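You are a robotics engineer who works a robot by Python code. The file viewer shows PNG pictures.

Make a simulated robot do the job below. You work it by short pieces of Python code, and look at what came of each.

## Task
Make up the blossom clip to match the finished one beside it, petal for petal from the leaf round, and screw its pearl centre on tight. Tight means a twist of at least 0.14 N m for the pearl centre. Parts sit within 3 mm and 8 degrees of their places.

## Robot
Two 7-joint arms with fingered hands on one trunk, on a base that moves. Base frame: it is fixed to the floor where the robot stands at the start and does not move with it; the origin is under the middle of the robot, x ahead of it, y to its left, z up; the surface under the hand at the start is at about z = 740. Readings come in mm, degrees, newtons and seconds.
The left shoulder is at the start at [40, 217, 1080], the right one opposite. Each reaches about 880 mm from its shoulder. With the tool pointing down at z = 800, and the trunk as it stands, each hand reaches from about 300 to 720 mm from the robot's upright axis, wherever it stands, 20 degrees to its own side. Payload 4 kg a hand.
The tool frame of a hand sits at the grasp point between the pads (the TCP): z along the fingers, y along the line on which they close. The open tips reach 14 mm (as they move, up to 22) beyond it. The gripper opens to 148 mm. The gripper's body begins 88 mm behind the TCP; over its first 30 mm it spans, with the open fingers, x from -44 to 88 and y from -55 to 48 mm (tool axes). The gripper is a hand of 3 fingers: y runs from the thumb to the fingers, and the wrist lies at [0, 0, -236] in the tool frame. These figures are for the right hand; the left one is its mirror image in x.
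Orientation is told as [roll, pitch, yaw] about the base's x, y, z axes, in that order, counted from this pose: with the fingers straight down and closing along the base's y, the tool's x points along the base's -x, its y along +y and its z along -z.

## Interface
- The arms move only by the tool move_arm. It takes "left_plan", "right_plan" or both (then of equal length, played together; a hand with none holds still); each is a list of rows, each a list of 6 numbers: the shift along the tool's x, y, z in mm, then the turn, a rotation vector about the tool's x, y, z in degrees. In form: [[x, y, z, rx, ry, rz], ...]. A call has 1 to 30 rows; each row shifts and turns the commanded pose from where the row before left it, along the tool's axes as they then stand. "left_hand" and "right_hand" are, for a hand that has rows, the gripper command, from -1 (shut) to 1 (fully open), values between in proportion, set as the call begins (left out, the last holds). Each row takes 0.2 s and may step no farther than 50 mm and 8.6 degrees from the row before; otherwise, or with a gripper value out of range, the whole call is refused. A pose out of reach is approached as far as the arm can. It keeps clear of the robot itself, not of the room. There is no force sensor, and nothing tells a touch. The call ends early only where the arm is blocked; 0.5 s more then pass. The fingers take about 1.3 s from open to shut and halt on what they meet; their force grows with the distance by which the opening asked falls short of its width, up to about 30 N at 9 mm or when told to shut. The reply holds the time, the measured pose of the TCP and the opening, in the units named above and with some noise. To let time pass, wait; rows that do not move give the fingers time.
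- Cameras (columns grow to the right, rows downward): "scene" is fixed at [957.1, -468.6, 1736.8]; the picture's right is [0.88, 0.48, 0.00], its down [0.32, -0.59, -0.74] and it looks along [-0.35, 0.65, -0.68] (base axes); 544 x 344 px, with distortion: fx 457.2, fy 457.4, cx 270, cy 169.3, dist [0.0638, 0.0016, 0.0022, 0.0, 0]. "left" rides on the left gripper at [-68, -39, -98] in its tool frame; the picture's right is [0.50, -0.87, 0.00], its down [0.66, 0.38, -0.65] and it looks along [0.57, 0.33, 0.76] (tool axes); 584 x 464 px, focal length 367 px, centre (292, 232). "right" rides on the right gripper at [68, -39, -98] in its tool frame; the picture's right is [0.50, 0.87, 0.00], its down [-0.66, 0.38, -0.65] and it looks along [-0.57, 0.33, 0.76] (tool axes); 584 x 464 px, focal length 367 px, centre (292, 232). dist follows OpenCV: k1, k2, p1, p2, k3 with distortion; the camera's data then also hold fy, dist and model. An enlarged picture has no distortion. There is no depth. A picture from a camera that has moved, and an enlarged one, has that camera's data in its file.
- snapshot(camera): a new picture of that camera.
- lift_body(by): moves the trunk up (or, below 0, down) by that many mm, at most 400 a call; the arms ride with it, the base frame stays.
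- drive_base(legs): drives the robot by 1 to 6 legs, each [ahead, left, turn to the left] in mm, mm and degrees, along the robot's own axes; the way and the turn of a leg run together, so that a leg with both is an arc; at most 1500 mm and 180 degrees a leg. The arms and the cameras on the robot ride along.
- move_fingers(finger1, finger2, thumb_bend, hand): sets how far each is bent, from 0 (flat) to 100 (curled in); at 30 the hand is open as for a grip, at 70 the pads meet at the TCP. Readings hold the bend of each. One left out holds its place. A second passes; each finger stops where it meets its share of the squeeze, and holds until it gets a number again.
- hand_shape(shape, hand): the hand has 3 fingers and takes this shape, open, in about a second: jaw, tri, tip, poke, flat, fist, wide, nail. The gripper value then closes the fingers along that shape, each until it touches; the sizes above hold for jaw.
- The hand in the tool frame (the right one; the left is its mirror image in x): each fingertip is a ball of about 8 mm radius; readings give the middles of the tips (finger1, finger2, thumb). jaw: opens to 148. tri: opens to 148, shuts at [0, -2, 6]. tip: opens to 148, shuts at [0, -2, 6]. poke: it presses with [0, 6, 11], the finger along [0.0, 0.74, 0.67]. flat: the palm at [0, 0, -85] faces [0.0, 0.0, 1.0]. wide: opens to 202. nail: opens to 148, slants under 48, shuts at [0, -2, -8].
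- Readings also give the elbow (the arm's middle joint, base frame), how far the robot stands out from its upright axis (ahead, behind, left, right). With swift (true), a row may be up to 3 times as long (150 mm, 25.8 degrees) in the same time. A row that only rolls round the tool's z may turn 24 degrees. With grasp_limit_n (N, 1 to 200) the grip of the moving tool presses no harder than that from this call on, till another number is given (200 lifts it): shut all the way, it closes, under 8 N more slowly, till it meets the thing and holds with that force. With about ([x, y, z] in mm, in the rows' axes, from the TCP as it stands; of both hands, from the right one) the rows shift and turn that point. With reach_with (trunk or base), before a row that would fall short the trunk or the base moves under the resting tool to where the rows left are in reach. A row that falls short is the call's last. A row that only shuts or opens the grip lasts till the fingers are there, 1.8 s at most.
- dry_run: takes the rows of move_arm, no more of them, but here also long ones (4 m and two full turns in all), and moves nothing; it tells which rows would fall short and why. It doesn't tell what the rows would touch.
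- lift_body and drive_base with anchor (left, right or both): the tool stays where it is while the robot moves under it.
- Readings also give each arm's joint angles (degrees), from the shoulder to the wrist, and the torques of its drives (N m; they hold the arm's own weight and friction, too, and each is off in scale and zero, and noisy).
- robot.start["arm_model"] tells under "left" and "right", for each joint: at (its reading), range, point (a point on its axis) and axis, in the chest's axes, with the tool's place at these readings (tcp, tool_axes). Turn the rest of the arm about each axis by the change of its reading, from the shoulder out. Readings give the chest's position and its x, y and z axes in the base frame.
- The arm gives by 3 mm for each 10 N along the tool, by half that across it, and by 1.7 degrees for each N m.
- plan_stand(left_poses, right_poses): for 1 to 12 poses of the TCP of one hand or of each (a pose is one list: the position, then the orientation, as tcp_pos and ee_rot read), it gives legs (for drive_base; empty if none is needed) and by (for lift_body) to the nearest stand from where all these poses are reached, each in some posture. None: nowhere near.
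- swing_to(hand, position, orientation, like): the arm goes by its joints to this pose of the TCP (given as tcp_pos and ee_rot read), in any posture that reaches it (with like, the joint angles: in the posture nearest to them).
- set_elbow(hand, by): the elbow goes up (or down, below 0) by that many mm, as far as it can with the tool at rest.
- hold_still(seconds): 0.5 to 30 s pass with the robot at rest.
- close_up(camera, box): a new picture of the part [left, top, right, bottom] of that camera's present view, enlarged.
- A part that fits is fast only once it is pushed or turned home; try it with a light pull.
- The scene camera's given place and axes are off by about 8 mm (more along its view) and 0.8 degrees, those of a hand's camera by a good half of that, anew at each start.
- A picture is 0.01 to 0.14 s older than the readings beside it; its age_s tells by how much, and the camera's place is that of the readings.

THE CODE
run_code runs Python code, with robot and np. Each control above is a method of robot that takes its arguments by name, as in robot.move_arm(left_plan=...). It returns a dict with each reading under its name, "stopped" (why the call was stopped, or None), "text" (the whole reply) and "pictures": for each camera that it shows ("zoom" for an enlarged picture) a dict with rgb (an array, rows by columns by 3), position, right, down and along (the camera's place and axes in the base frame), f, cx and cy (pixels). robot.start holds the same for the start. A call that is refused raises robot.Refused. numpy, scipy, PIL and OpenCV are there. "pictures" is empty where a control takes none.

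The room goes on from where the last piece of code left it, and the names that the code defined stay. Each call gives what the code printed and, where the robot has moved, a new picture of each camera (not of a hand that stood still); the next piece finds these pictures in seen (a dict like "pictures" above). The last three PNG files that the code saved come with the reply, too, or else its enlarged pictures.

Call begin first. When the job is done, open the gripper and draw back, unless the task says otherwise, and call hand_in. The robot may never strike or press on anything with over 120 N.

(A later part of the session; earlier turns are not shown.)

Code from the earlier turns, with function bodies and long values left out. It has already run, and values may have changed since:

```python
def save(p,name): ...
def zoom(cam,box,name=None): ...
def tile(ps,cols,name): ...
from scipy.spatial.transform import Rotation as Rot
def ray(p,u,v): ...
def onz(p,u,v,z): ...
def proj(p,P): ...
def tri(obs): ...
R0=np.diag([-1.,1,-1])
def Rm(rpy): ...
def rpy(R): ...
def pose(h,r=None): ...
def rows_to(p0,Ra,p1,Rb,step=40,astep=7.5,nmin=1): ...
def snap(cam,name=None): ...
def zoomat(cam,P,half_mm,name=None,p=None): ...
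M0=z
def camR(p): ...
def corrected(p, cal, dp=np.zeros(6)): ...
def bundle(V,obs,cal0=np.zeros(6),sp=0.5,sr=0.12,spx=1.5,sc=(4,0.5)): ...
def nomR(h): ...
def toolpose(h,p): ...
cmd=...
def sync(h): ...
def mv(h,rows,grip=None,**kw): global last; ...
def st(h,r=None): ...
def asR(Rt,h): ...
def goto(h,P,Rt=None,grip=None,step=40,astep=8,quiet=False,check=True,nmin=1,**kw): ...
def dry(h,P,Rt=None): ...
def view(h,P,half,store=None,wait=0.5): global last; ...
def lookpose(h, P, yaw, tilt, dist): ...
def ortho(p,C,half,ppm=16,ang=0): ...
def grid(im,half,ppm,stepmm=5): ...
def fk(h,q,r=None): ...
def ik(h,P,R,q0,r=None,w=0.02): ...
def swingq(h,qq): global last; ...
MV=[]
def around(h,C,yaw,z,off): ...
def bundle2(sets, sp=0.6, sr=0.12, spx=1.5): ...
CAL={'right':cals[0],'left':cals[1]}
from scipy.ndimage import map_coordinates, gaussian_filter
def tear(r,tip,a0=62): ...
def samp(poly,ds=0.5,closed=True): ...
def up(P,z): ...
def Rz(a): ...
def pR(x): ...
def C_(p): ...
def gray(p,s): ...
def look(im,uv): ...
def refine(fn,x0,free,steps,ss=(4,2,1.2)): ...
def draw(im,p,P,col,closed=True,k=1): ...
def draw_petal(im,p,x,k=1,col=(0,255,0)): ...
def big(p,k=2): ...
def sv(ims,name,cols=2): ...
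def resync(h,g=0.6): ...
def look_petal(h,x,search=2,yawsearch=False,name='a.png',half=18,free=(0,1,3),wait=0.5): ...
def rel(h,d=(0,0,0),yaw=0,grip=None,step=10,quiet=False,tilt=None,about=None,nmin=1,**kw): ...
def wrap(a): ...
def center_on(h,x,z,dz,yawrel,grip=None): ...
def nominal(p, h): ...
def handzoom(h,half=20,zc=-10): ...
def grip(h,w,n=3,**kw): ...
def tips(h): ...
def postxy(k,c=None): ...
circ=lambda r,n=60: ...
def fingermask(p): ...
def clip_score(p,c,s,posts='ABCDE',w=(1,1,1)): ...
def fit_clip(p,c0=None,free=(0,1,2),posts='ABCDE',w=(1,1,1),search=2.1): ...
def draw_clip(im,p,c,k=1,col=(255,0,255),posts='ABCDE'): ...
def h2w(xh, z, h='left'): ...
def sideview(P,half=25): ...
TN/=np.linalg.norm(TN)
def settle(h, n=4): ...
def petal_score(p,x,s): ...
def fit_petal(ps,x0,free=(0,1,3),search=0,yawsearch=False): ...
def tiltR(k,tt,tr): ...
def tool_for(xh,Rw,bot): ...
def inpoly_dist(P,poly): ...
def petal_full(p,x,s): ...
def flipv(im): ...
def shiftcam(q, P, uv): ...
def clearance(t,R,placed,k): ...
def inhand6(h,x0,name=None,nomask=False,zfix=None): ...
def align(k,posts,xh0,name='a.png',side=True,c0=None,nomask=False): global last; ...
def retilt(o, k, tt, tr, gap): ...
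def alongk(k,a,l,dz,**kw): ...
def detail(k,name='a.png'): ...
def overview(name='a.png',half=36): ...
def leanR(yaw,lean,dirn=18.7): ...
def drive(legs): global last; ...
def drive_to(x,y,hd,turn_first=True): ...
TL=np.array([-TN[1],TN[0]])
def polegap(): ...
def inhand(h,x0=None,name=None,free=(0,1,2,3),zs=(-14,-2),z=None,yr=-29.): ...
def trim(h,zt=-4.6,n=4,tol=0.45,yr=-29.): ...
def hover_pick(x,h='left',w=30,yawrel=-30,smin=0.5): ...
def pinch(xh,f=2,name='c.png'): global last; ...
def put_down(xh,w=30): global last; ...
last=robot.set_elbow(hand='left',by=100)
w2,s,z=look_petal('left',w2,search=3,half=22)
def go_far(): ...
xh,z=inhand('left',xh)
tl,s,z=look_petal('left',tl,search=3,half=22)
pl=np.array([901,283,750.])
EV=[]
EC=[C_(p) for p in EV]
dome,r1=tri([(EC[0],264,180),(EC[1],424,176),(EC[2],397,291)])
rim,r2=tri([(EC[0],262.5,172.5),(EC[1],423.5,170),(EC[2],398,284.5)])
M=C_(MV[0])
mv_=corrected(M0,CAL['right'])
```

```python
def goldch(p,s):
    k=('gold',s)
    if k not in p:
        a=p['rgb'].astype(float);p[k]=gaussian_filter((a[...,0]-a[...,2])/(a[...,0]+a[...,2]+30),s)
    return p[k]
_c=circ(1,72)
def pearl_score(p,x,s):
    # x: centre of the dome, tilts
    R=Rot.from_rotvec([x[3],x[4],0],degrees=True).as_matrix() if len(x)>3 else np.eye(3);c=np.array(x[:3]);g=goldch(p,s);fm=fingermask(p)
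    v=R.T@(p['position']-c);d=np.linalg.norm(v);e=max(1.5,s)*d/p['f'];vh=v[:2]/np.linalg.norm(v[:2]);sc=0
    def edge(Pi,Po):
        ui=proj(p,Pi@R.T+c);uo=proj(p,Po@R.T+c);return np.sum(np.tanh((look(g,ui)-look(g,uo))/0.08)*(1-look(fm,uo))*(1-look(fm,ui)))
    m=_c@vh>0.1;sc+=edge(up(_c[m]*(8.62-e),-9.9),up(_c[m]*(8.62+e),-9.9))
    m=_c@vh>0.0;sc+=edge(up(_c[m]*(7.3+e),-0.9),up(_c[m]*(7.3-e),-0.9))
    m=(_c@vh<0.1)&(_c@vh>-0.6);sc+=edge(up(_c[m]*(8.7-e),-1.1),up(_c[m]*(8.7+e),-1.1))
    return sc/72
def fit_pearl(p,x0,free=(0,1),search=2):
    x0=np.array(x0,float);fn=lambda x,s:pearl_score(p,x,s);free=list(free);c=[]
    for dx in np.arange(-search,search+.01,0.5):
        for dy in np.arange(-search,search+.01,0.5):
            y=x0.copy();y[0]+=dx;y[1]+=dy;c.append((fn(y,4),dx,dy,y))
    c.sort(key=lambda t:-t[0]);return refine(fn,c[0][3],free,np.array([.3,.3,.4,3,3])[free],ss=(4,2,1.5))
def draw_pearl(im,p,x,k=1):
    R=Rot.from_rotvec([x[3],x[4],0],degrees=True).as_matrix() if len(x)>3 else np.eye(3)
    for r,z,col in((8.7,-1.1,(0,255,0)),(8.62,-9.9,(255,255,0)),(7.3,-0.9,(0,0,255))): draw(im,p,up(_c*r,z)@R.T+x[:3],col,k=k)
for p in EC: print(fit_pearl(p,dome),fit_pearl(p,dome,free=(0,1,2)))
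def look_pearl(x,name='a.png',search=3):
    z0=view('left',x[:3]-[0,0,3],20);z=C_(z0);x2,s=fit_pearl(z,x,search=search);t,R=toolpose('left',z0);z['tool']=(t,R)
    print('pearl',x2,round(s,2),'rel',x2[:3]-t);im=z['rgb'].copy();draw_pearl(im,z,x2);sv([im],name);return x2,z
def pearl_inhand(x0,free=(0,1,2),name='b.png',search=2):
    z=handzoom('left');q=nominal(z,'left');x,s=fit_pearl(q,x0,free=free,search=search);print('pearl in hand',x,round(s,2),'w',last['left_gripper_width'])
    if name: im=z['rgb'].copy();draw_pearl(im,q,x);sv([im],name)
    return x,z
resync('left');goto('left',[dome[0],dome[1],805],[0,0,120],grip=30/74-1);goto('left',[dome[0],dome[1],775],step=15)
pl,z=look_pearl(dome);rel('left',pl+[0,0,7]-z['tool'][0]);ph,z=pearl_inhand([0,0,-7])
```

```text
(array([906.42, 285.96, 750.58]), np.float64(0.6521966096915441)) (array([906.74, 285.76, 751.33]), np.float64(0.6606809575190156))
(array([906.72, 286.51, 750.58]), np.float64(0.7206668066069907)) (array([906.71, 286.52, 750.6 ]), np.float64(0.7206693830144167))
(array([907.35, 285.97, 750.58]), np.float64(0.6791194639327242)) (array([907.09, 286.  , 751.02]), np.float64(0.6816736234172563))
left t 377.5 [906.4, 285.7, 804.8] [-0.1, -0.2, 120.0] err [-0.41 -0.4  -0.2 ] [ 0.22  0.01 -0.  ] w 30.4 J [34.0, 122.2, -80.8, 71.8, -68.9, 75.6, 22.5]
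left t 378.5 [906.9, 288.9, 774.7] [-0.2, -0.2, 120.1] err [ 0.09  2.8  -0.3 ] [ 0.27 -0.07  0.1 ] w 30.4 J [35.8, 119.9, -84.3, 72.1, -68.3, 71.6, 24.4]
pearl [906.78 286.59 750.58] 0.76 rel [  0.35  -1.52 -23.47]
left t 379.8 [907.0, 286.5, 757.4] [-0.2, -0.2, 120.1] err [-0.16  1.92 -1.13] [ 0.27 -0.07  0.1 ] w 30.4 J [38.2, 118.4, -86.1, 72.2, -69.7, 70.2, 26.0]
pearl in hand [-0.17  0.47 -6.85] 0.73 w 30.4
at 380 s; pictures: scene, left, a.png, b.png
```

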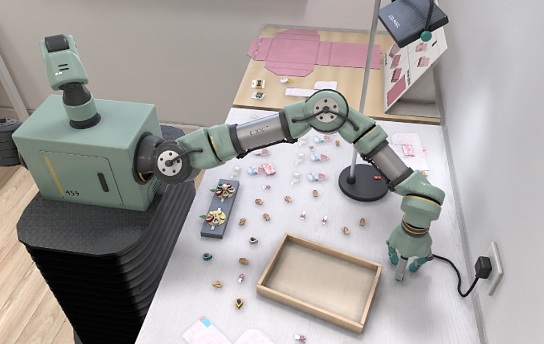

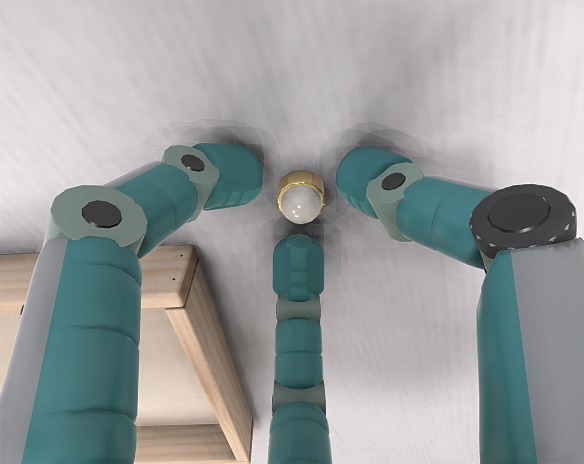

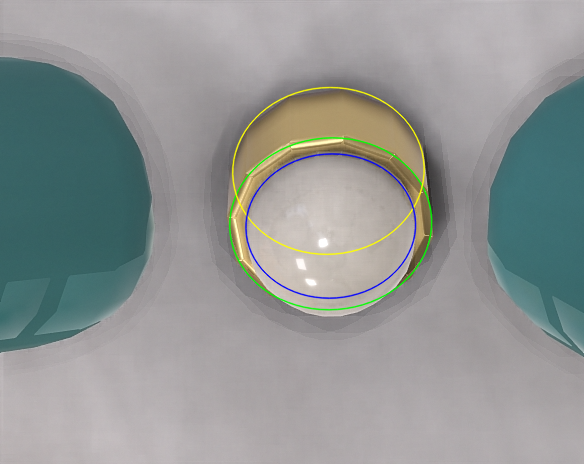

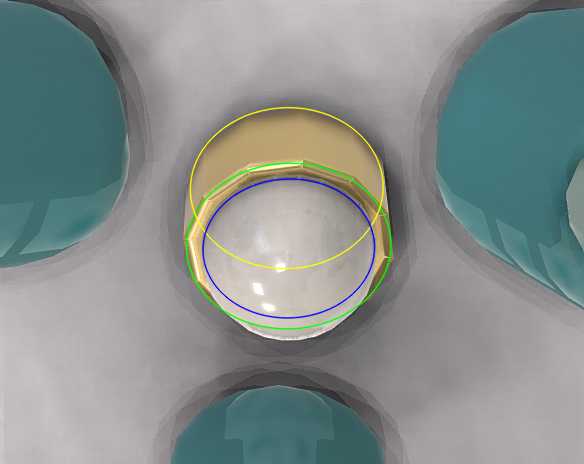

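```python
def trim_pearl(zt=-3.9,n=3,z0=-7):
    ph=np.array([0,0,z0])
    for i in range(n):
        ph,z=pearl_inhand([0,0,ph[2] if i==0 else zt],search=2.5)
        d=cmd['left'][1]@R0.T@np.array([ph[0]-0.1,ph[1]-0.3,ph[2]-zt])
        if abs(d[2])<0.5 and np.hypot(*d[:2])<0.9: break
        if i<n-1: rel('left',d*[.7,.7,.9],quiet=True)
    return ph
def pinch_pearl(ph,f=3):
    global last
    T=[];grip('left',0,n=1,grasp_limit_n=f);last=robot.hold_still(seconds=0.7);tips('left');ph,z=pearl_inhand(ph,name=None);T.append(z)
    rel('left',[0,0,5],step=1.5,quiet=True);ph,z=pearl_inhand(ph,name=None);T.append(z)
    last=robot.hold_still(seconds=3);ph,z=pearl_inhand(ph,name=None);T.append(z);tips('left');tile(T,3,'c.png');return ph
ph=trim_pearl();st('left');ph=pinch_pearl(ph)
```

```text
pearl in hand [-0.21  0.48 -6.91] 0.73 w 30.4
pearl in hand [ 0.71  0.38 -4.64] 0.73 w 30.4
pearl in hand [ 0.69  0.48 -4.67] 0.73 w 30.4
left t 380.8 [907.9, 285.0, 755.0] [-0.2, -0.2, 120.1] err [ 1.    0.33 -0.16] [ 0.27 -0.07  0.1 ] w 30.4 J [38.2, 118.1, -86.3, 72.0, -69.7, 70.0, 26.1]
tips r [13.29 14.8  15.61] z [5.7 6.  6.1] w 13.8 bend [67.0, 66.0, 66.0]
pearl in hand [-0.78  0.85 -5.29] 0.29 w 13.8
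pearl in hand [-0.    0.46 -4.56] 0.28 w 13.7
pearl in hand [-0.16  0.76 -4.43] 0.31 w 14.1
tips r [13.29 14.8  15.61] z [5.7 6.  6.1] w 14.1 bend [67.0, 66.0, 66.0]
at 387 s; pictures: scene, left, b.png, c.png
```

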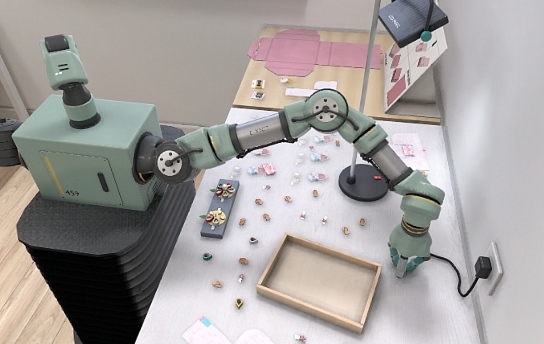

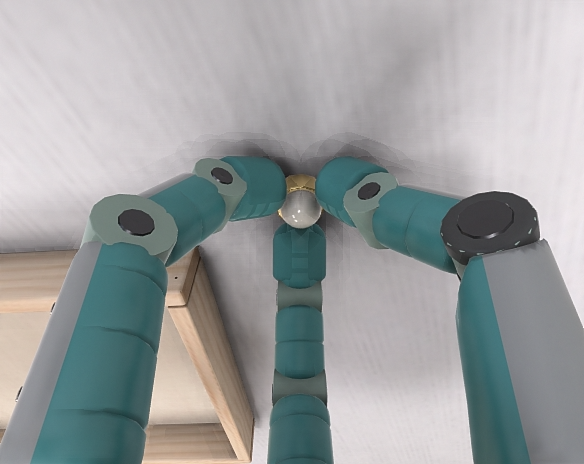

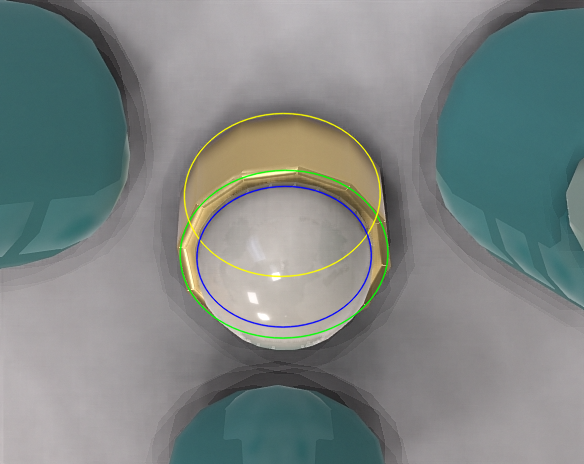

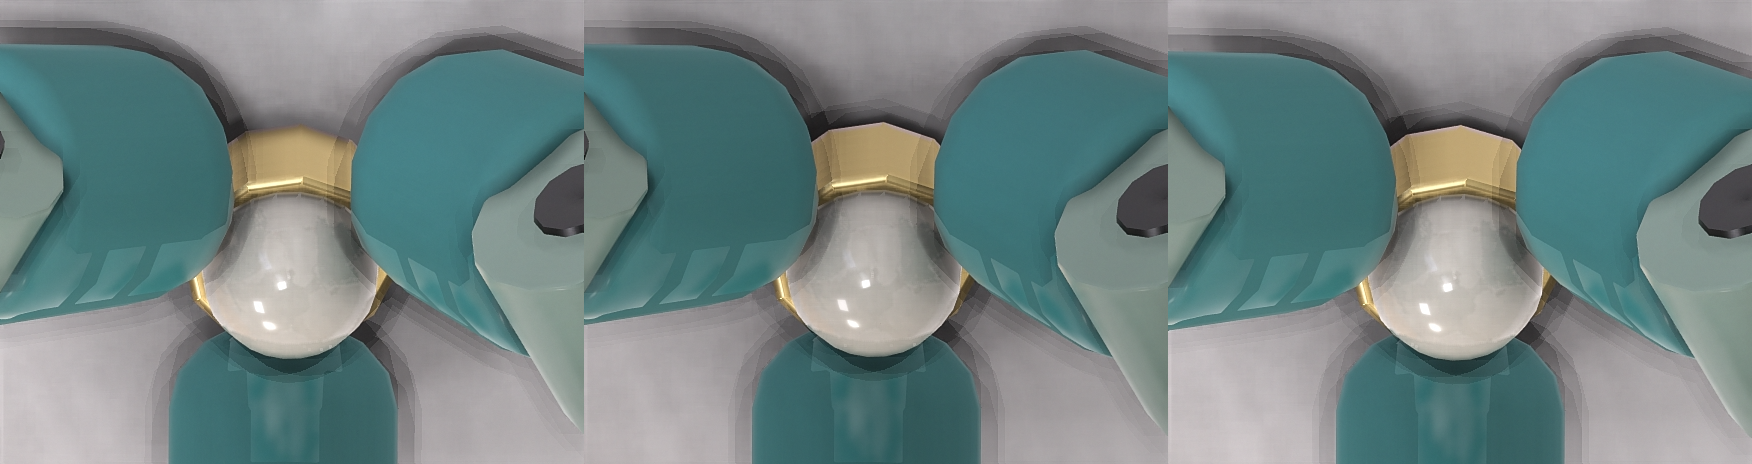

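```python
rel('left',[0,0,75],step=12);ph,z=pearl_inhand(ph,name=None);polegap()
drive([[120,-380,0]]);ph,z=pearl_inhand(ph,name=None)
goto('left',[452,15,825],[0,0,60],step=20)
goto('left',[452,15,772],None,step=10);ph,z=pearl_inhand(ph,name=None)
zs=[]
for dz in (-4,-3):
    rel('left',[0,0,dz],quiet=True);zs.append(last['left_tcp_pos'][2]-cmd['left'][0][2])
rel('left',[0,0,755.3-(cmd['left'][0][2]+np.mean(zs))],step=2)
grip('left',30,n=6);tips('left');ph,z=pearl_inhand(ph)
rel('left',[0,0,25],step=5);pl,z=look_pearl(np.array([451,15,750.6]),search=4)
```

```text
left t 388.6 [905.6, 285.1, 836.8] [-0.4, -0.2, 120.3] err [-1.3   0.43  1.64] [ 0.37 -0.25  0.3 ] w 13.8 J [31.9, 124.5, -77.2, 71.0, -69.5, 80.0, 20.6]
pearl in hand [-1.36  1.23 -5.99] 0.27 w 13.8
elbow [ 640.2  324.5 1161.1] pole gap [173. 172.]
[-163.9, -117.2, -71.7] None [-165.3, -122.3, 999.4] [592.7, 53.4, 838.7] [330.1, 95.7, 1158.5]
pearl in hand [ 0.69  0.28 -2.71] 0.29 w 16.2
left t 392.9 [452.7, 17.3, 823.3] [-0.1, 0.4, 60.1] err [ 0.7  2.3 -1.7] [-0.4   0.11  0.1 ] w 15.9 J [41.5, 139.9, -79.5, 112.2, -79.7, 66.7, -9.1]
left t 394.6 [454.4, 16.2, 768.9] [0.3, 0.1, 60.0] err [ 2.4  1.2 -3.1] [ 0.06  0.31 -0.  ] w 16.0 J [42.9, 134.7, -86.1, 112.7, -83.3, 59.1, -2.9]
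pearl in hand [ 1.2   0.04 -2.73] 0.25 w 16.0
left t 397.3 [453.1, 15.8, 756.0] [0.1, 0.1, 59.9] err [ 1.1  0.8 -0.8] [-0.04  0.14 -0.1 ] w 13.9 J [43.3, 133.3, -88.1, 112.9, -84.4, 56.8, -1.0]
tips r [23.63 22.29 23.01] z [5.7 5.2 5.9] w 30.5 bend [62.0, 62.0, 62.0]
pearl in hand [-0.11  0.23 -4.32] 0.74 w 30.5
left t 401.0 [453.3, 15.5, 780.6] [0.3, 0.2, 59.9] err [ 1.3  0.5 -1.2] [-0.02  0.36 -0.1 ] w 30.7 J [42.2, 135.7, -84.8, 112.9, -82.3, 60.0, -3.9]
pearl [453.56  15.68 750.6 ] 0.74 rel [  0.31   0.33 -27.97]
at 402 s; pictures: scene, right, left, b.png, a.png
```

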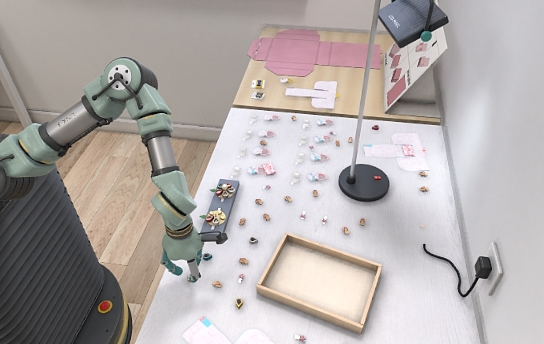

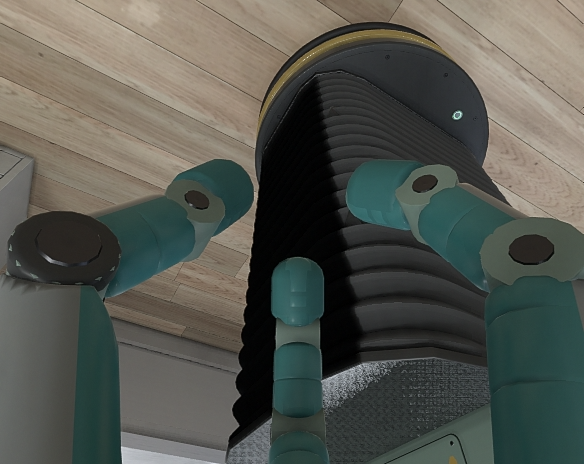

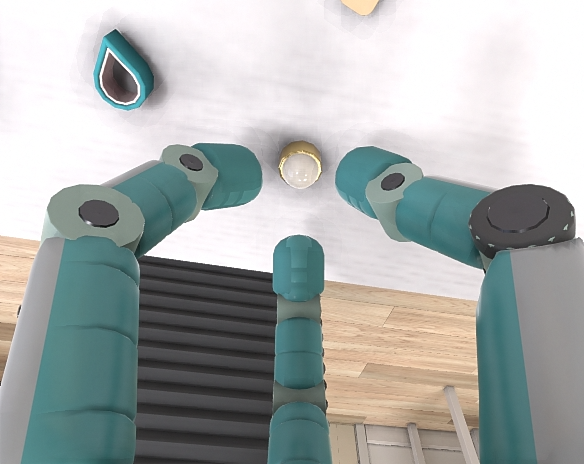

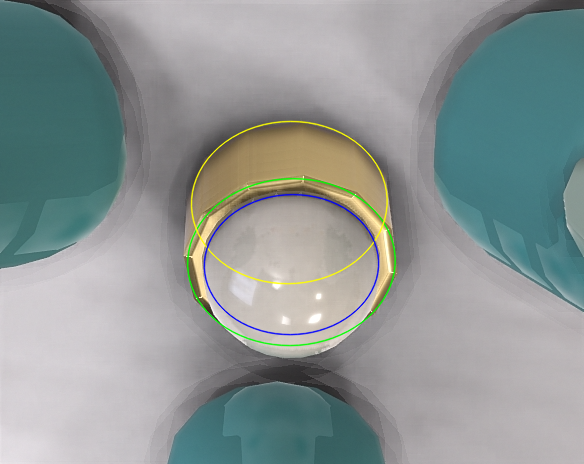

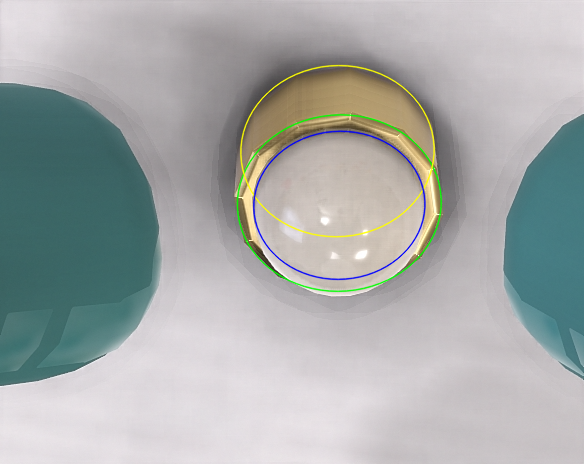

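```python
goto('left',[470,60,900],[0,0,0],0.3)
g=-193*TN+590*TL;drive_to(g[0],g[1],last['robot x, y, heading'][2])
g=60*TN+590*TL;drive_to(g[0],g[1],last['robot x, y, heading'][2]);polegap()
pk2=np.array([661.5,817,750.3])
goto('left',cmd['left'][0],[0,0,-50],0.8)
p=snap('left','a.png');p['h']='left'
zoom('scene',[340,20,460,140],'b.png')
```

```text
left t 403.5 [471.7, 59.8, 900.6] [0.0, 0.4, -0.2] err [ 1.7 -0.2  0.6] [ 0.   0.4 -0.2] w 95.1 J [42.0, 144.8, -74.9, 100.1, -77.4, 83.3, -88.5]
[-375.8, 501.9, -72.0] None [-372.5, 503.0, 999.9] [261.1, 681.9, 900.0] [11.0, 774.4, 1213.8]
axis to table edge 557.0956160497503
[-135.1, 574.3, -72.4] None [-134.1, 573.7, 1000.6] [501.5, 752.3, 899.3] [248.8, 849.7, 1212.5]
axis to table edge 305.8918977723905
elbow [ 248.8  849.7 1212.5] pole gap [557. 318.]
left t 411.1 [499.3, 751.2, 900.5] [0.0, -0.1, -50.2] err [-2.2 -1.1  1.2] [-0.08 -0.06 -0.2 ] w 133.6 J [44.6, 144.6, -74.1, 100.4, -80.6, 85.5, -137.2]
at 411 s; pictures: scene, right, left, a.png, b.png
```

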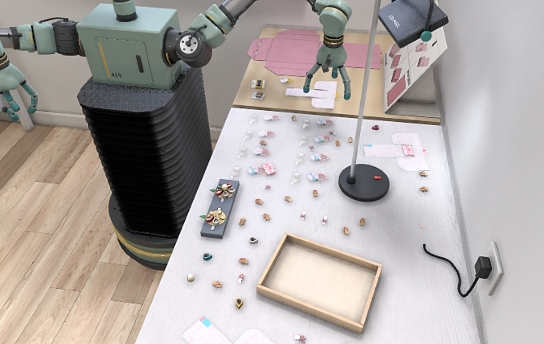

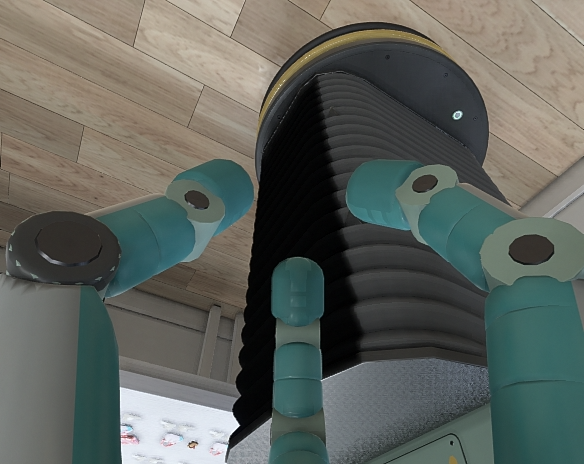

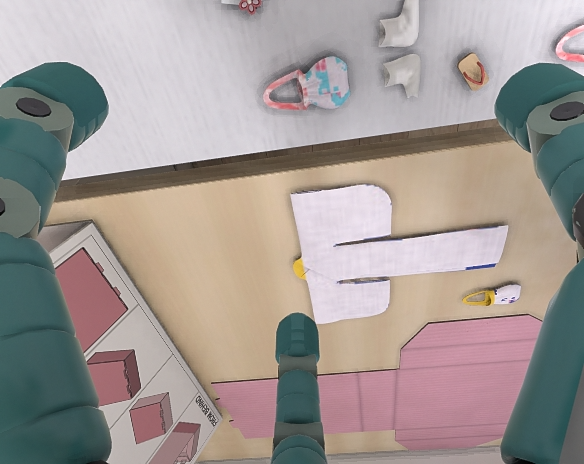

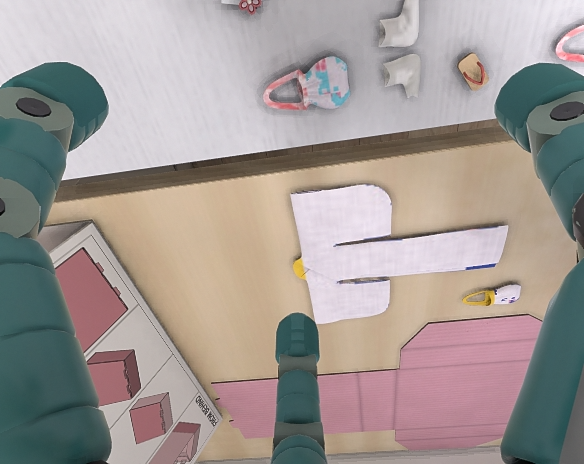

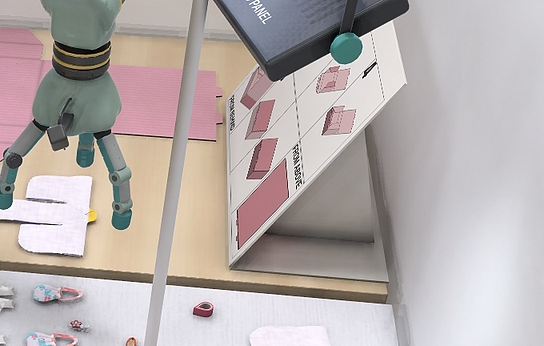

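```python
print('board corner',onz(C_(p),93,222,745))
drive([[0,35,0]])
goto('left',[580,770,890],[0,0,60],-0.4);goto('left',[590,775,880],[0,0,140]);goto('left',[600,780,870],[0,0,215]);polegap()
goto('left',[655,812,820],[0,0,215]);polegap()
z=C_(view('left',pk2,32));save(z,'b.png')
pk2,s=fit_petal(z,np.r_[pk2,190],search=9,yawsearch=True);print(pk2,s)
im=z['rgb'].copy();draw_petal(im,z,pk2);sv([im],'a.png')
```

```text
board corner [656.96 909.24 745.  ]
[-102.3, 585.4, -72.5] None [-97.6, 585.4, 999.5] [536.6, 763.2, 899.5] [286.4, 865.5, 1204.2]
left t 415.6 [579.1, 768.9, 890.6] [0.0, 0.1, 60.2] err [-0.9 -1.1  0.6] [-0.09  0.05  0.2 ] w 44.8 J [35.3, 139.6, -77.7, 89.5, -69.5, 79.2, -34.6]
left t 418.2 [589.8, 774.3, 881.5] [0.1, 0.2, 140.2] err [-0.2 -0.7  1.5] [-0.21 -0.09  0.2 ] w 44.8 J [25.7, 139.1, -82.4, 87.2, -55.1, 70.9, 38.8]
left t 420.6 [600.9, 778.9, 869.4] [0.1, -0.1, -145.0] err [ 0.9 -1.1 -0.6] [-0.14  0.02  0.  ] w 44.8 J [12.7, 137.5, -88.0, 84.2, -34.3, 64.3, 101.2]
elbow [ 356.9  749.  1245.2] pole gap [411. 303.]
left t 421.7 [653.7, 812.4, 817.9] [0.1, -0.4, -145.2] err [-1.3  0.4 -2.1] [-0.31  0.27 -0.2 ] w 44.8 J [15.8, 124.4, -92.6, 66.1, -34.7, 69.4, 94.7]
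elbow [ 406.2  761.2 1174.5] pole gap [383. 322.]
[659.96 811.56 750.3  217.44] 1.3814004295383764
at 422 s; pictures: scene, right, left, b.png, a.png
```

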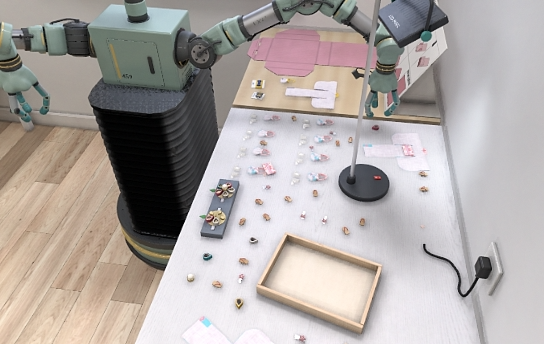

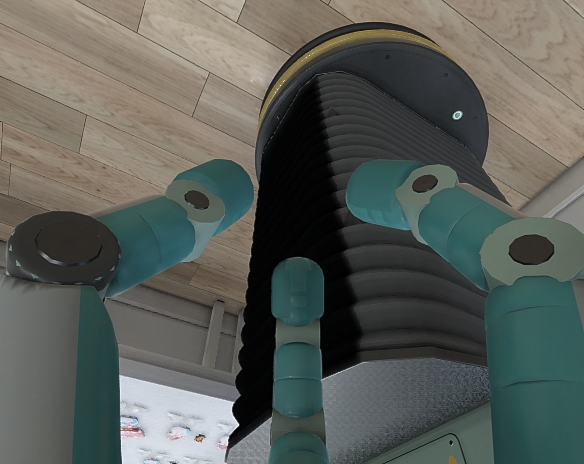

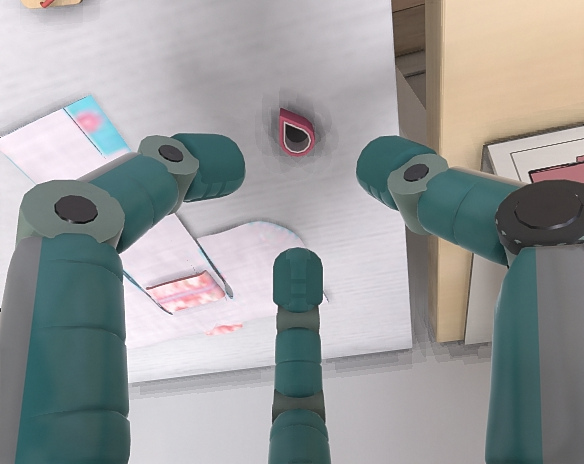

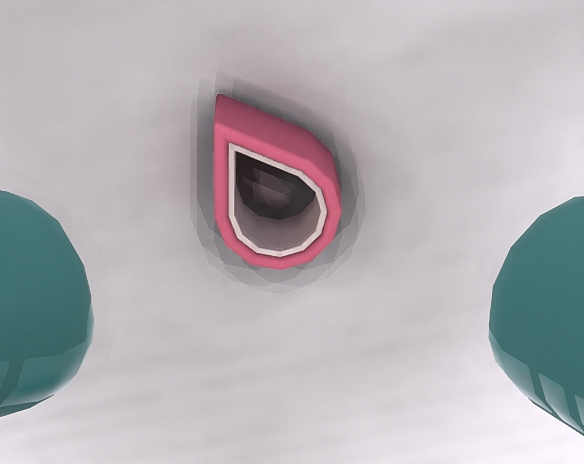

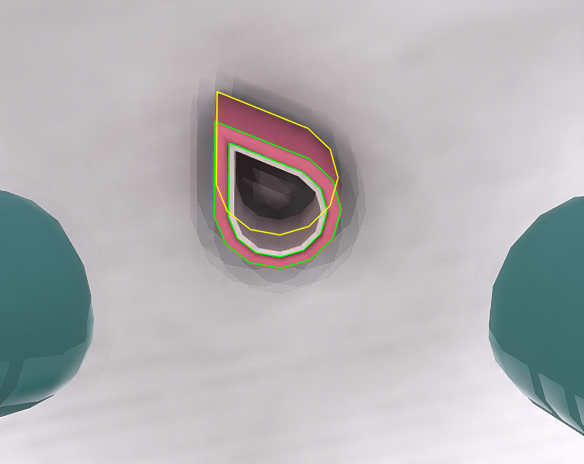

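```python
pk2=hover_pick(pk2,w=28);xh=trim('left',zt=-4.4);xh=pinch(xh)
```

```text
left t 423.6 [660.1, 811.0, 801.4] [-0.1, -0.1, -112.4] err [ 0.14 -0.56  1.1 ] [-0.05  0.13  0.16] w 27.5 J [9.7, 121.5, -93.7, 64.4, -26.1, 67.1, 123.8]
petal [660.16 812.89 750.3  217.4 ] score 1.45 rel [ -0.21   1.17 -49.38] tool [660.37 811.72 799.68] in tool [ 0.92 -0.46 49.38] yaw rel 329.87
left t 425.1 [658.9, 811.6, 775.2] [-0.1, 0.0, -112.5] err [-0.85 -1.14  2.28] [0.04 0.09 0.19] w 27.5 J [10.5, 119.3, -94.9, 65.2, -24.9, 63.3, 124.8]
petal [659.13 811.71 750.3  217.29] score 1.34 rel [  1.44   0.21 -23.1 ] tool [657.69 811.51 773.4 ] in tool [ 0.74  1.32 23.09] yaw rel 329.9
left t 426.5 [661.7, 813.6, 760.9] [-0.1, -0.1, -112.5] err [0.5  0.66 1.57] [-0.05  0.13  0.29] w 27.5 J [11.1, 117.5, -95.7, 64.2, -24.3, 62.3, 124.8]
in hand [  2.67  -0.4   -7.55 -30.09] 1.45 w 27.5
in hand [  1.29  -1.63  -4.7  -30.11] 1.44 w 27.5
in hand [ -0.38  -0.46  -4.62 -30.06] 1.44 w 27.5
tips r [15.21 15.56 14.61] z [5.5 5.3 6.3] w 13.7 bend [66.0, 66.0, 66.0]
in hand [  1.14   0.54  -3.9  -32.22] 1.2 w 13.7
in hand [  1.35   0.44  -3.62 -32.23] 1.11 w 13.7
in hand [  0.4    1.01  -4.95 -32.07] 1.14 w 13.9
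tips r [15.21 16.01 14.61] z [5.5 7.  6.3] w 13.9 bend [66.0, 66.0, 66.0]
at 434 s; pictures: scene, left, a.png, b.png, c.png
```

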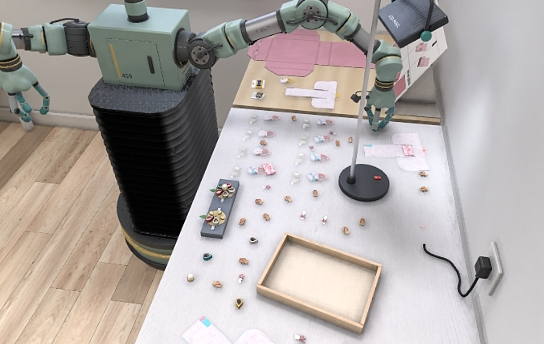

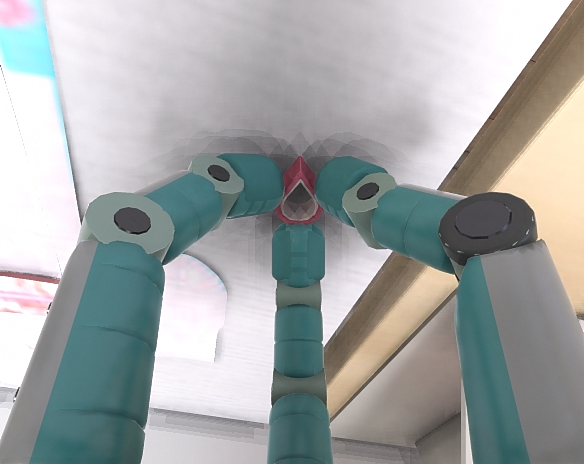

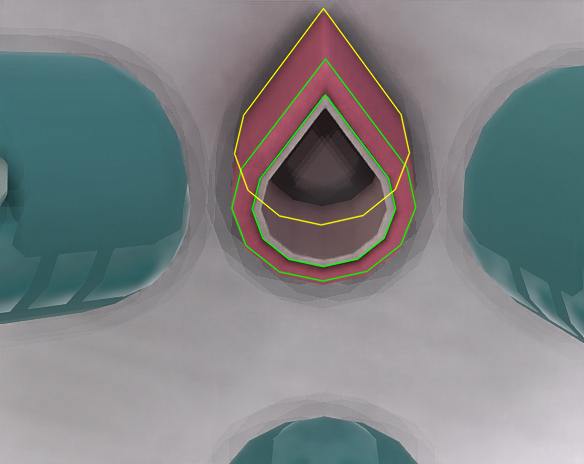

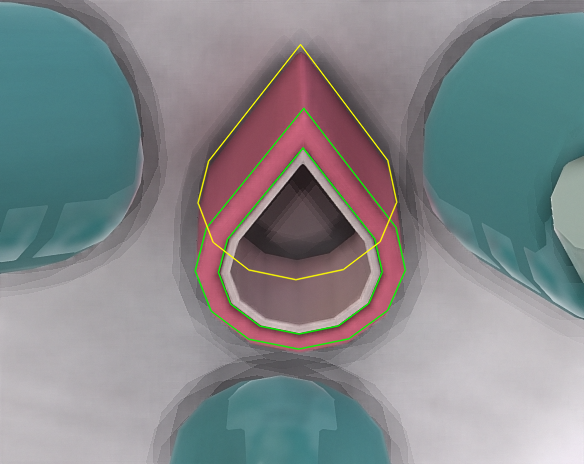

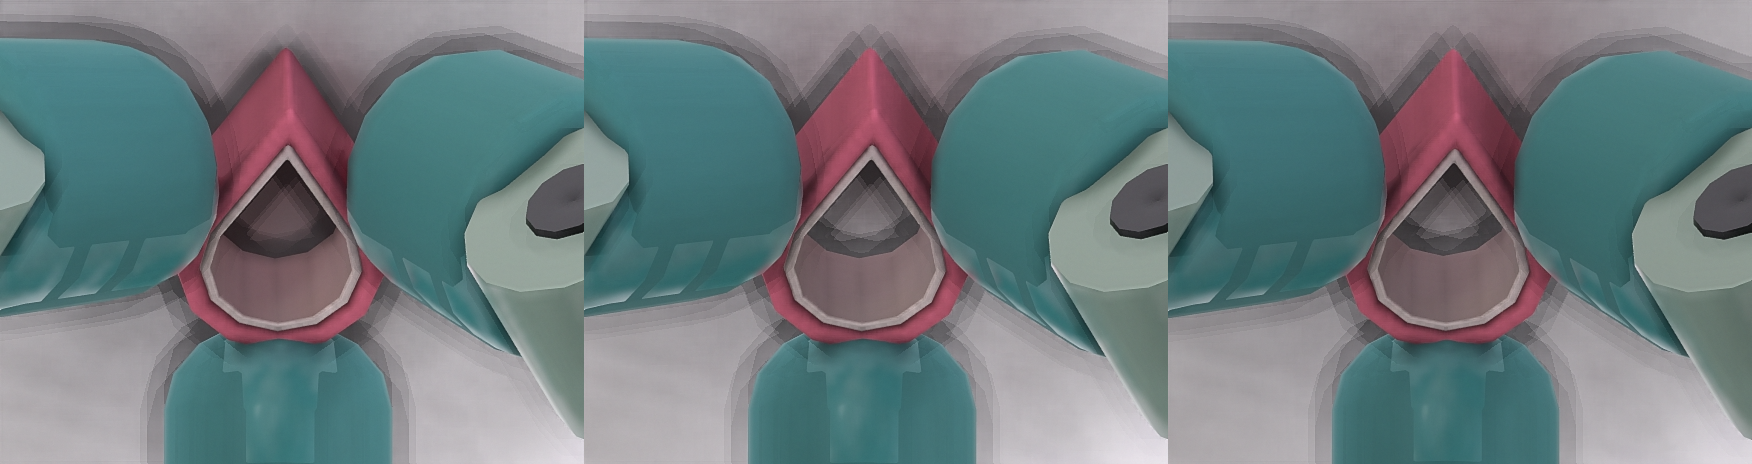

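```python
rel('left',[0,0,80],step=12);xh,z=inhand('left',xh)
goto('left',[610,790,845],[0,0,160],step=20);goto('left',[610,790,845],[0,0,70])
drive([[0,-290,0]]);xh,z=inhand('left',xh);polegap()
drive([[645,0,0]]);xh,z=inhand('left',xh);polegap()
goto('left',[514,78,825],[0,0,12],step=20)
goto('left',[514,78,772],None,step=10);xh,z=inhand('left',xh)
pk2=put_down(xh);pk2,s,z=look_petal('left',pk2,search=3,half=22)
```

```text
left t 435.5 [658.2, 810.7, 843.1] [-0.1, 0.0, -112.5] err [-0.9  -0.57  1.71] [0.04 0.09 0.29] w 13.9 J [7.7, 125.3, -92.9, 63.5, -26.2, 72.7, 120.7]
in hand [ -0.43   1.45  -6.08 -32.55] 1.02 w 13.9
left t 438.2 [609.9, 789.2, 845.3] [0.0, 0.1, 160.1] err [-0.1 -0.8  0.3] [-0.03 -0.09  0.1 ] w 13.9 J [24.6, 133.7, -86.6, 82.1, -51.1, 67.2, 55.7]
left t 440.9 [610.5, 789.7, 845.3] [0.0, 0.2, 70.2] err [ 0.5 -0.3  0.3] [-0.19  0.07  0.2 ] w 14.1 J [36.1, 133.2, -83.7, 81.9, -67.2, 75.4, -28.5]
[-379.7, 495.6, -72.3] None [-377.5, 495.2, 998.0] [331.9, 701.4, 845.8] [73.9, 739.4, 1185.6]
in hand [ -0.41   1.27  -5.63 -31.8 ] 1.06 w 14.4
elbow [  73.9  739.4 1185.6] pole gap [653. 409.]
[-185.5, -116.9, -72.4] None [-180.9, -116.8, 998.8] [528.0, 88.4, 846.4] [269.3, 123.2, 1185.0]
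in hand [  0.9    0.83  -4.61 -31.56] 1.12 w 12.9
elbow [ 269.3  123.2 1185. ] pole gap [552. 428.]
left t 449.6 [514.3, 76.7, 823.5] [-0.1, 0.2, 11.9] err [ 0.3 -1.3 -1.5] [-0.14  0.17 -0.1 ] w 13.0 J [42.0, 133.0, -84.2, 87.4, -74.4, 74.4, -79.6]
left t 451.3 [514.1, 77.4, 772.0] [0.0, 0.2, 12.0] err [ 0.1 -0.6 -0. ] [-0.04  0.2   0.  ] w 13.0 J [46.4, 129.4, -90.6, 88.9, -76.6, 67.9, -74.6]
in hand [  0.4    1.18  -5.24 -33.17] 1.15 w 13.0
left t 453.9 [515.0, 76.5, 757.5] [-0.1, 0.1, 12.0] err [ 1.   -1.5   2.16] [-0.12  0.08  0.  ] w 13.1 J [47.4, 128.0, -92.6, 88.6, -76.7, 65.9, -73.5]
tips r [22.63 23.12 23.6 ] z [5.9 6.7 6.3] w 29.1 bend [62.0, 62.0, 62.0]
in hand [  1.51   0.58  -2.25 -32.96] 1.43 w 29.1
petal [514.25  78.3  750.3  -21.05] score 1.07 rel [ -0.95   1.58 -30.24] tool [515.19  76.72 780.54] in tool [ 0.5   1.72 30.25] yaw rel -32.96
at 458 s; pictures: scene, right, left, b.png, a.png
```

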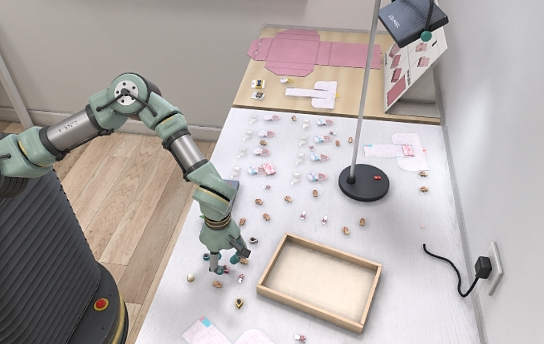

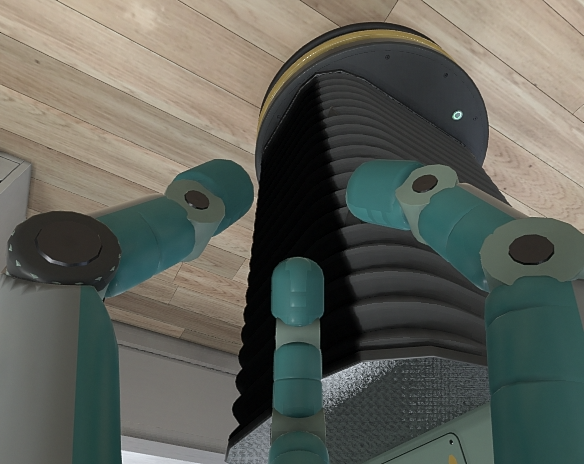

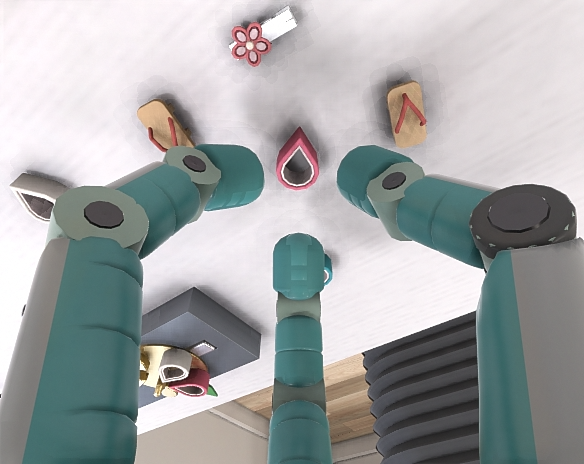

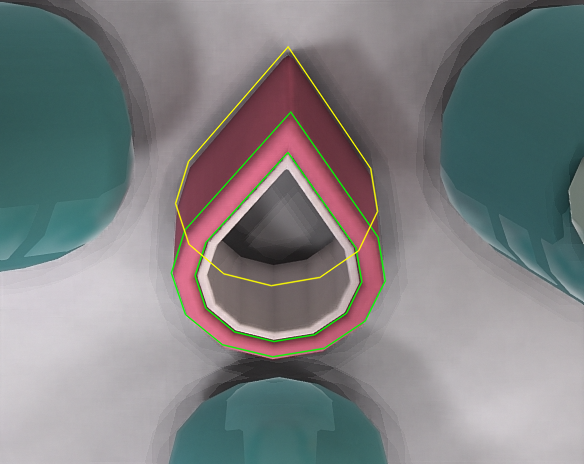

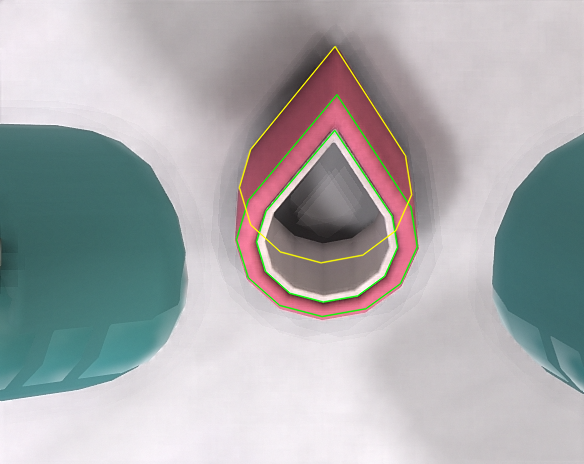

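```python
goto('left',[490,120,900],[0,0,30]);
last=robot.lift_body(by=80);sync('left');sync('right');st('left')
for legs in ([[0,0,36]],[[0,0,36]]):
    last=robot.drive_base(legs=legs,anchor='left');sync('left');sync('right');print(last['robot x, y, heading'],last['stopped'],last['left_elbow']);st('left')
X0,Y0,H0=last['robot x, y, heading'];d=Rz(-H0)@[0-X0,-50-Y0,0]
last=robot.drive_base(legs=[[float(d[0]),float(d[1]),0]],anchor='left');sync('left');sync('right');print(last['robot x, y, heading'],last['stopped'],last['left_elbow']);st('left');st('right')
xh0=np.array([0.4,0.5,-4.5,-30,0,0])
for k,tt,tr in (('C',18,10),('D',18,10),('E',24,0)):
    t,R=tool_for(xh0,tiltR(k,tt,tr),postxy(k)[:3]);q0=np.array(last['left_joint angles']);q0[6]={'C':150,'D':-100,'E':-30}[k];q,e=ik('left',t,R,q0);print(k,q,round(e,1))
```

```text
left t 459.5 [490.8, 119.7, 899.5] [-0.1, -0.1, 30.0] err [ 0.8 -0.3 -0.5] [-0.04 -0.14 -0.  ] w 29.1 J [39.7, 142.4, -82.5, 85.6, -71.3, 83.3, -73.5]
left t 461.0 [489.2, 118.9, 979.8] [0.0, 0.0, 30.0] err [0. 0. 0.] [0. 0. 0.] w 29.1 J [39.4, 142.4, -82.4, 85.4, -71.2, 83.5, -73.8]
[-182.2, -116.6, -36.2] None [227.4, 201.8, 1285.7]
left t 466.5 [490.5, 116.9, 980.8] [-0.1, 0.0, 29.8] err [0. 0. 0.] [0. 0. 0.] w 29.1 J [-18.3, 129.6, -9.2, 80.0, -69.5, 84.6, -62.5]
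[-179.0, -121.0, -15.2] None [214.2, 196.8, 1251.0]
left t 470.3 [490.1, 121.1, 981.3] [-0.4, 0.1, 30.3] err [0. 0. 0.] [0. 0. 0.] w 29.1 J [-52.4, 146.5, 30.6, 59.0, -73.1, 95.1, -68.8]
[-3.5, -44.3, -15.3] None [316.6, 326.1, 1309.6]
left t 474.8 [488.6, 117.8, 980.4] [-0.3, 0.1, 29.9] err [0. 0. 0.] [0. 0. 0.] w 29.1 J [-31.9, 139.1, 31.8, 111.3, -76.9, 79.5, -26.2]
right t 474.8 [270.3, -358.4, 1001.2] [0.2, 0.0, 74.6] err [0. 0. 0.] [0. 0. 0.] w 36.1 J [109.2, 52.5, -79.0, 128.0, -110.2, 128.9, 33.5]
C [-51.56 116.    21.43 110.41 -76.34  63.19 156.38] 0.0
D [ -15.63  107.62  -17.41  133.41 -111.78   38.8   -96.9 ] 0.0
E [ -60.67   91.     36.76  144.   -148.17   72.99  -19.09] 28.8
at 475 s; pictures: scene, right, left
```

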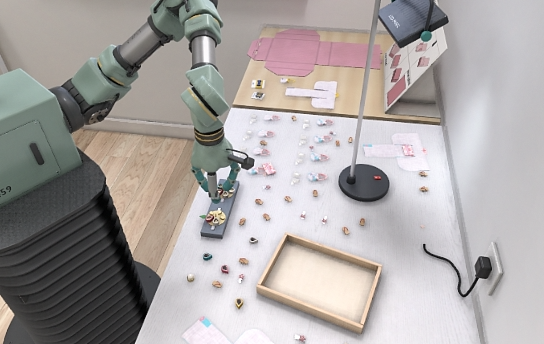

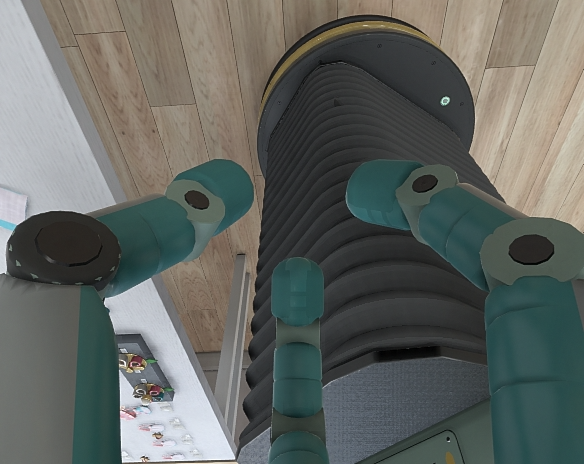

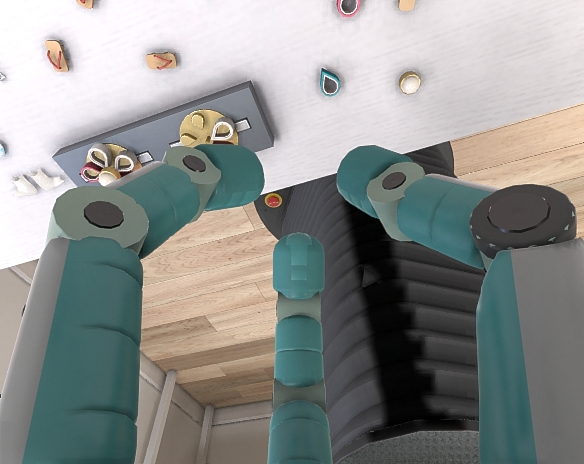

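```python
goto('left',[528,186,850],[0,0,50])
w2=hover_pick(w2,w=28);xh=trim('left',zt=-4.7);xh=pinch(xh)
t,R=tool_for(np.r_[xh,0,0],tiltR('C',18,10),postxy('C')[:3])
rel('left',[0,0,70],step=12)
for dz in (40,0): print(dry('left',t+[0,0,dz],R))
P,Rr=lookpose('right',postxy('C')[:3],310-180-30,-33,290);print(P,rpy(Rr),dry('right',P,Rr))
```

```text
left t 476.1 [526.1, 186.8, 851.2] [0.0, 0.3, 50.2] err [-1.9  0.8  1.2] [-0.23  0.19  0.2 ] w 29.1 J [-47.0, 130.3, 27.0, 107.5, -88.1, 67.9, -6.2]
left t 477.0 [530.6, 186.3, 798.9] [-0.1, -0.2, 49.8] err [ 2.48  0.02 -1.4 ] [ 0.09 -0.21  0.04] w 28.1 J [-54.5, 131.1, 26.9, 106.6, -91.0, 60.6, -1.5]
petal [530.2  187.79 750.3   19.16] score 1.35 rel [  1.07   1.95 -47.04] tool [529.13 185.84 797.34] in tool [-2.03  0.48 47.05] yaw rel -30.71
left t 478.5 [529.9, 190.6, 776.3] [-0.1, -0.1, 49.2] err [0.71 2.37 1.04] [ 0.01 -0.14  0.16] w 28.1 J [-57.8, 131.1, 26.7, 105.7, -92.0, 57.6, -0.6]
petal [530.48 188.1  750.3   19.65] score 1.21 rel [  0.02  -1.48 -25.49] tool [530.46 189.57 775.79] in tool [ 1.13 -0.96 25.49] yaw rel -29.53
left t 479.9 [528.7, 188.8, 760.2] [-0.1, -0.2, 49.3] err [-0.51  2.04  0.93] [ 0.09 -0.21 -0.21] w 28.1 J [-60.8, 131.0, 28.0, 105.3, -93.9, 56.5, 1.2]
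in hand [  1.46  -0.67  -7.62 -29.6 ] 1.28 w 28.1
in hand [  0.86   0.39  -4.11 -29.58] 1.26 w 28.1
in hand [  0.78   0.04  -4.73 -29.59] 1.26 w 28.1
tips r [16.5 14.5 15.4] z [5.1 6.1 6. ] w 13.5 bend [66.0, 66.0, 66.0]
in hand [  0.75   1.05  -4.89 -31.66] 1.08 w 13.5
in hand [  0.67   1.09  -4.97 -31.61] 1.06 w 13.5
in hand [  0.6    1.2   -5.23 -32.09] 1.09 w 13.0
tips r [16.5 14.5 15.4] z [5.1 6.1 6. ] w 13.0 bend [66.0, 66.0, 66.0]
left t 488.7 [529.1, 187.7, 831.7] [-0.2, -0.2, 49.3] err [-0.93  0.06 -0.58] [ 0.02 -0.28 -0.21] w 13.0 J [-49.5, 130.6, 26.6, 107.1, -89.1, 65.0, -5.5]
left hand would fall short: row 14, 15 (row 14: joint 7 at its end (1 is at the shoulder); short by 7.0 mm and 14.0 degrees; another posture of the arm reaches the last pose; with reach_with the robot looks for a place from which the rows are in reach)
left hand would fall short: row 14, 15 (row 14: joint 7 at its end (1 is at the shoulder); short by 7.0 mm and 13.0 degrees; another posture of the arm reaches the last pose; with reach_with the robot looks for a place from which the rows are in reach)
[531.08  81.83 808.35] [ 17.99 -28.14  95.46] right hand would fall short: row 10 (row 10: joint 2 at its end (1 is at the shoulder); short by 54.0 mm and 4.0 degrees; no clear posture reaches the last pose from here; it does with the base 71.0 mm ahead and 71.0 to the left; it does with the tool turned by [2.0, -26.0, -14.0] degrees about the base axes; with reach_with the robot looks for a place from which the rows are in reach)
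at 489 s; pictures: scene, left, a.png, b.png, c.png
```

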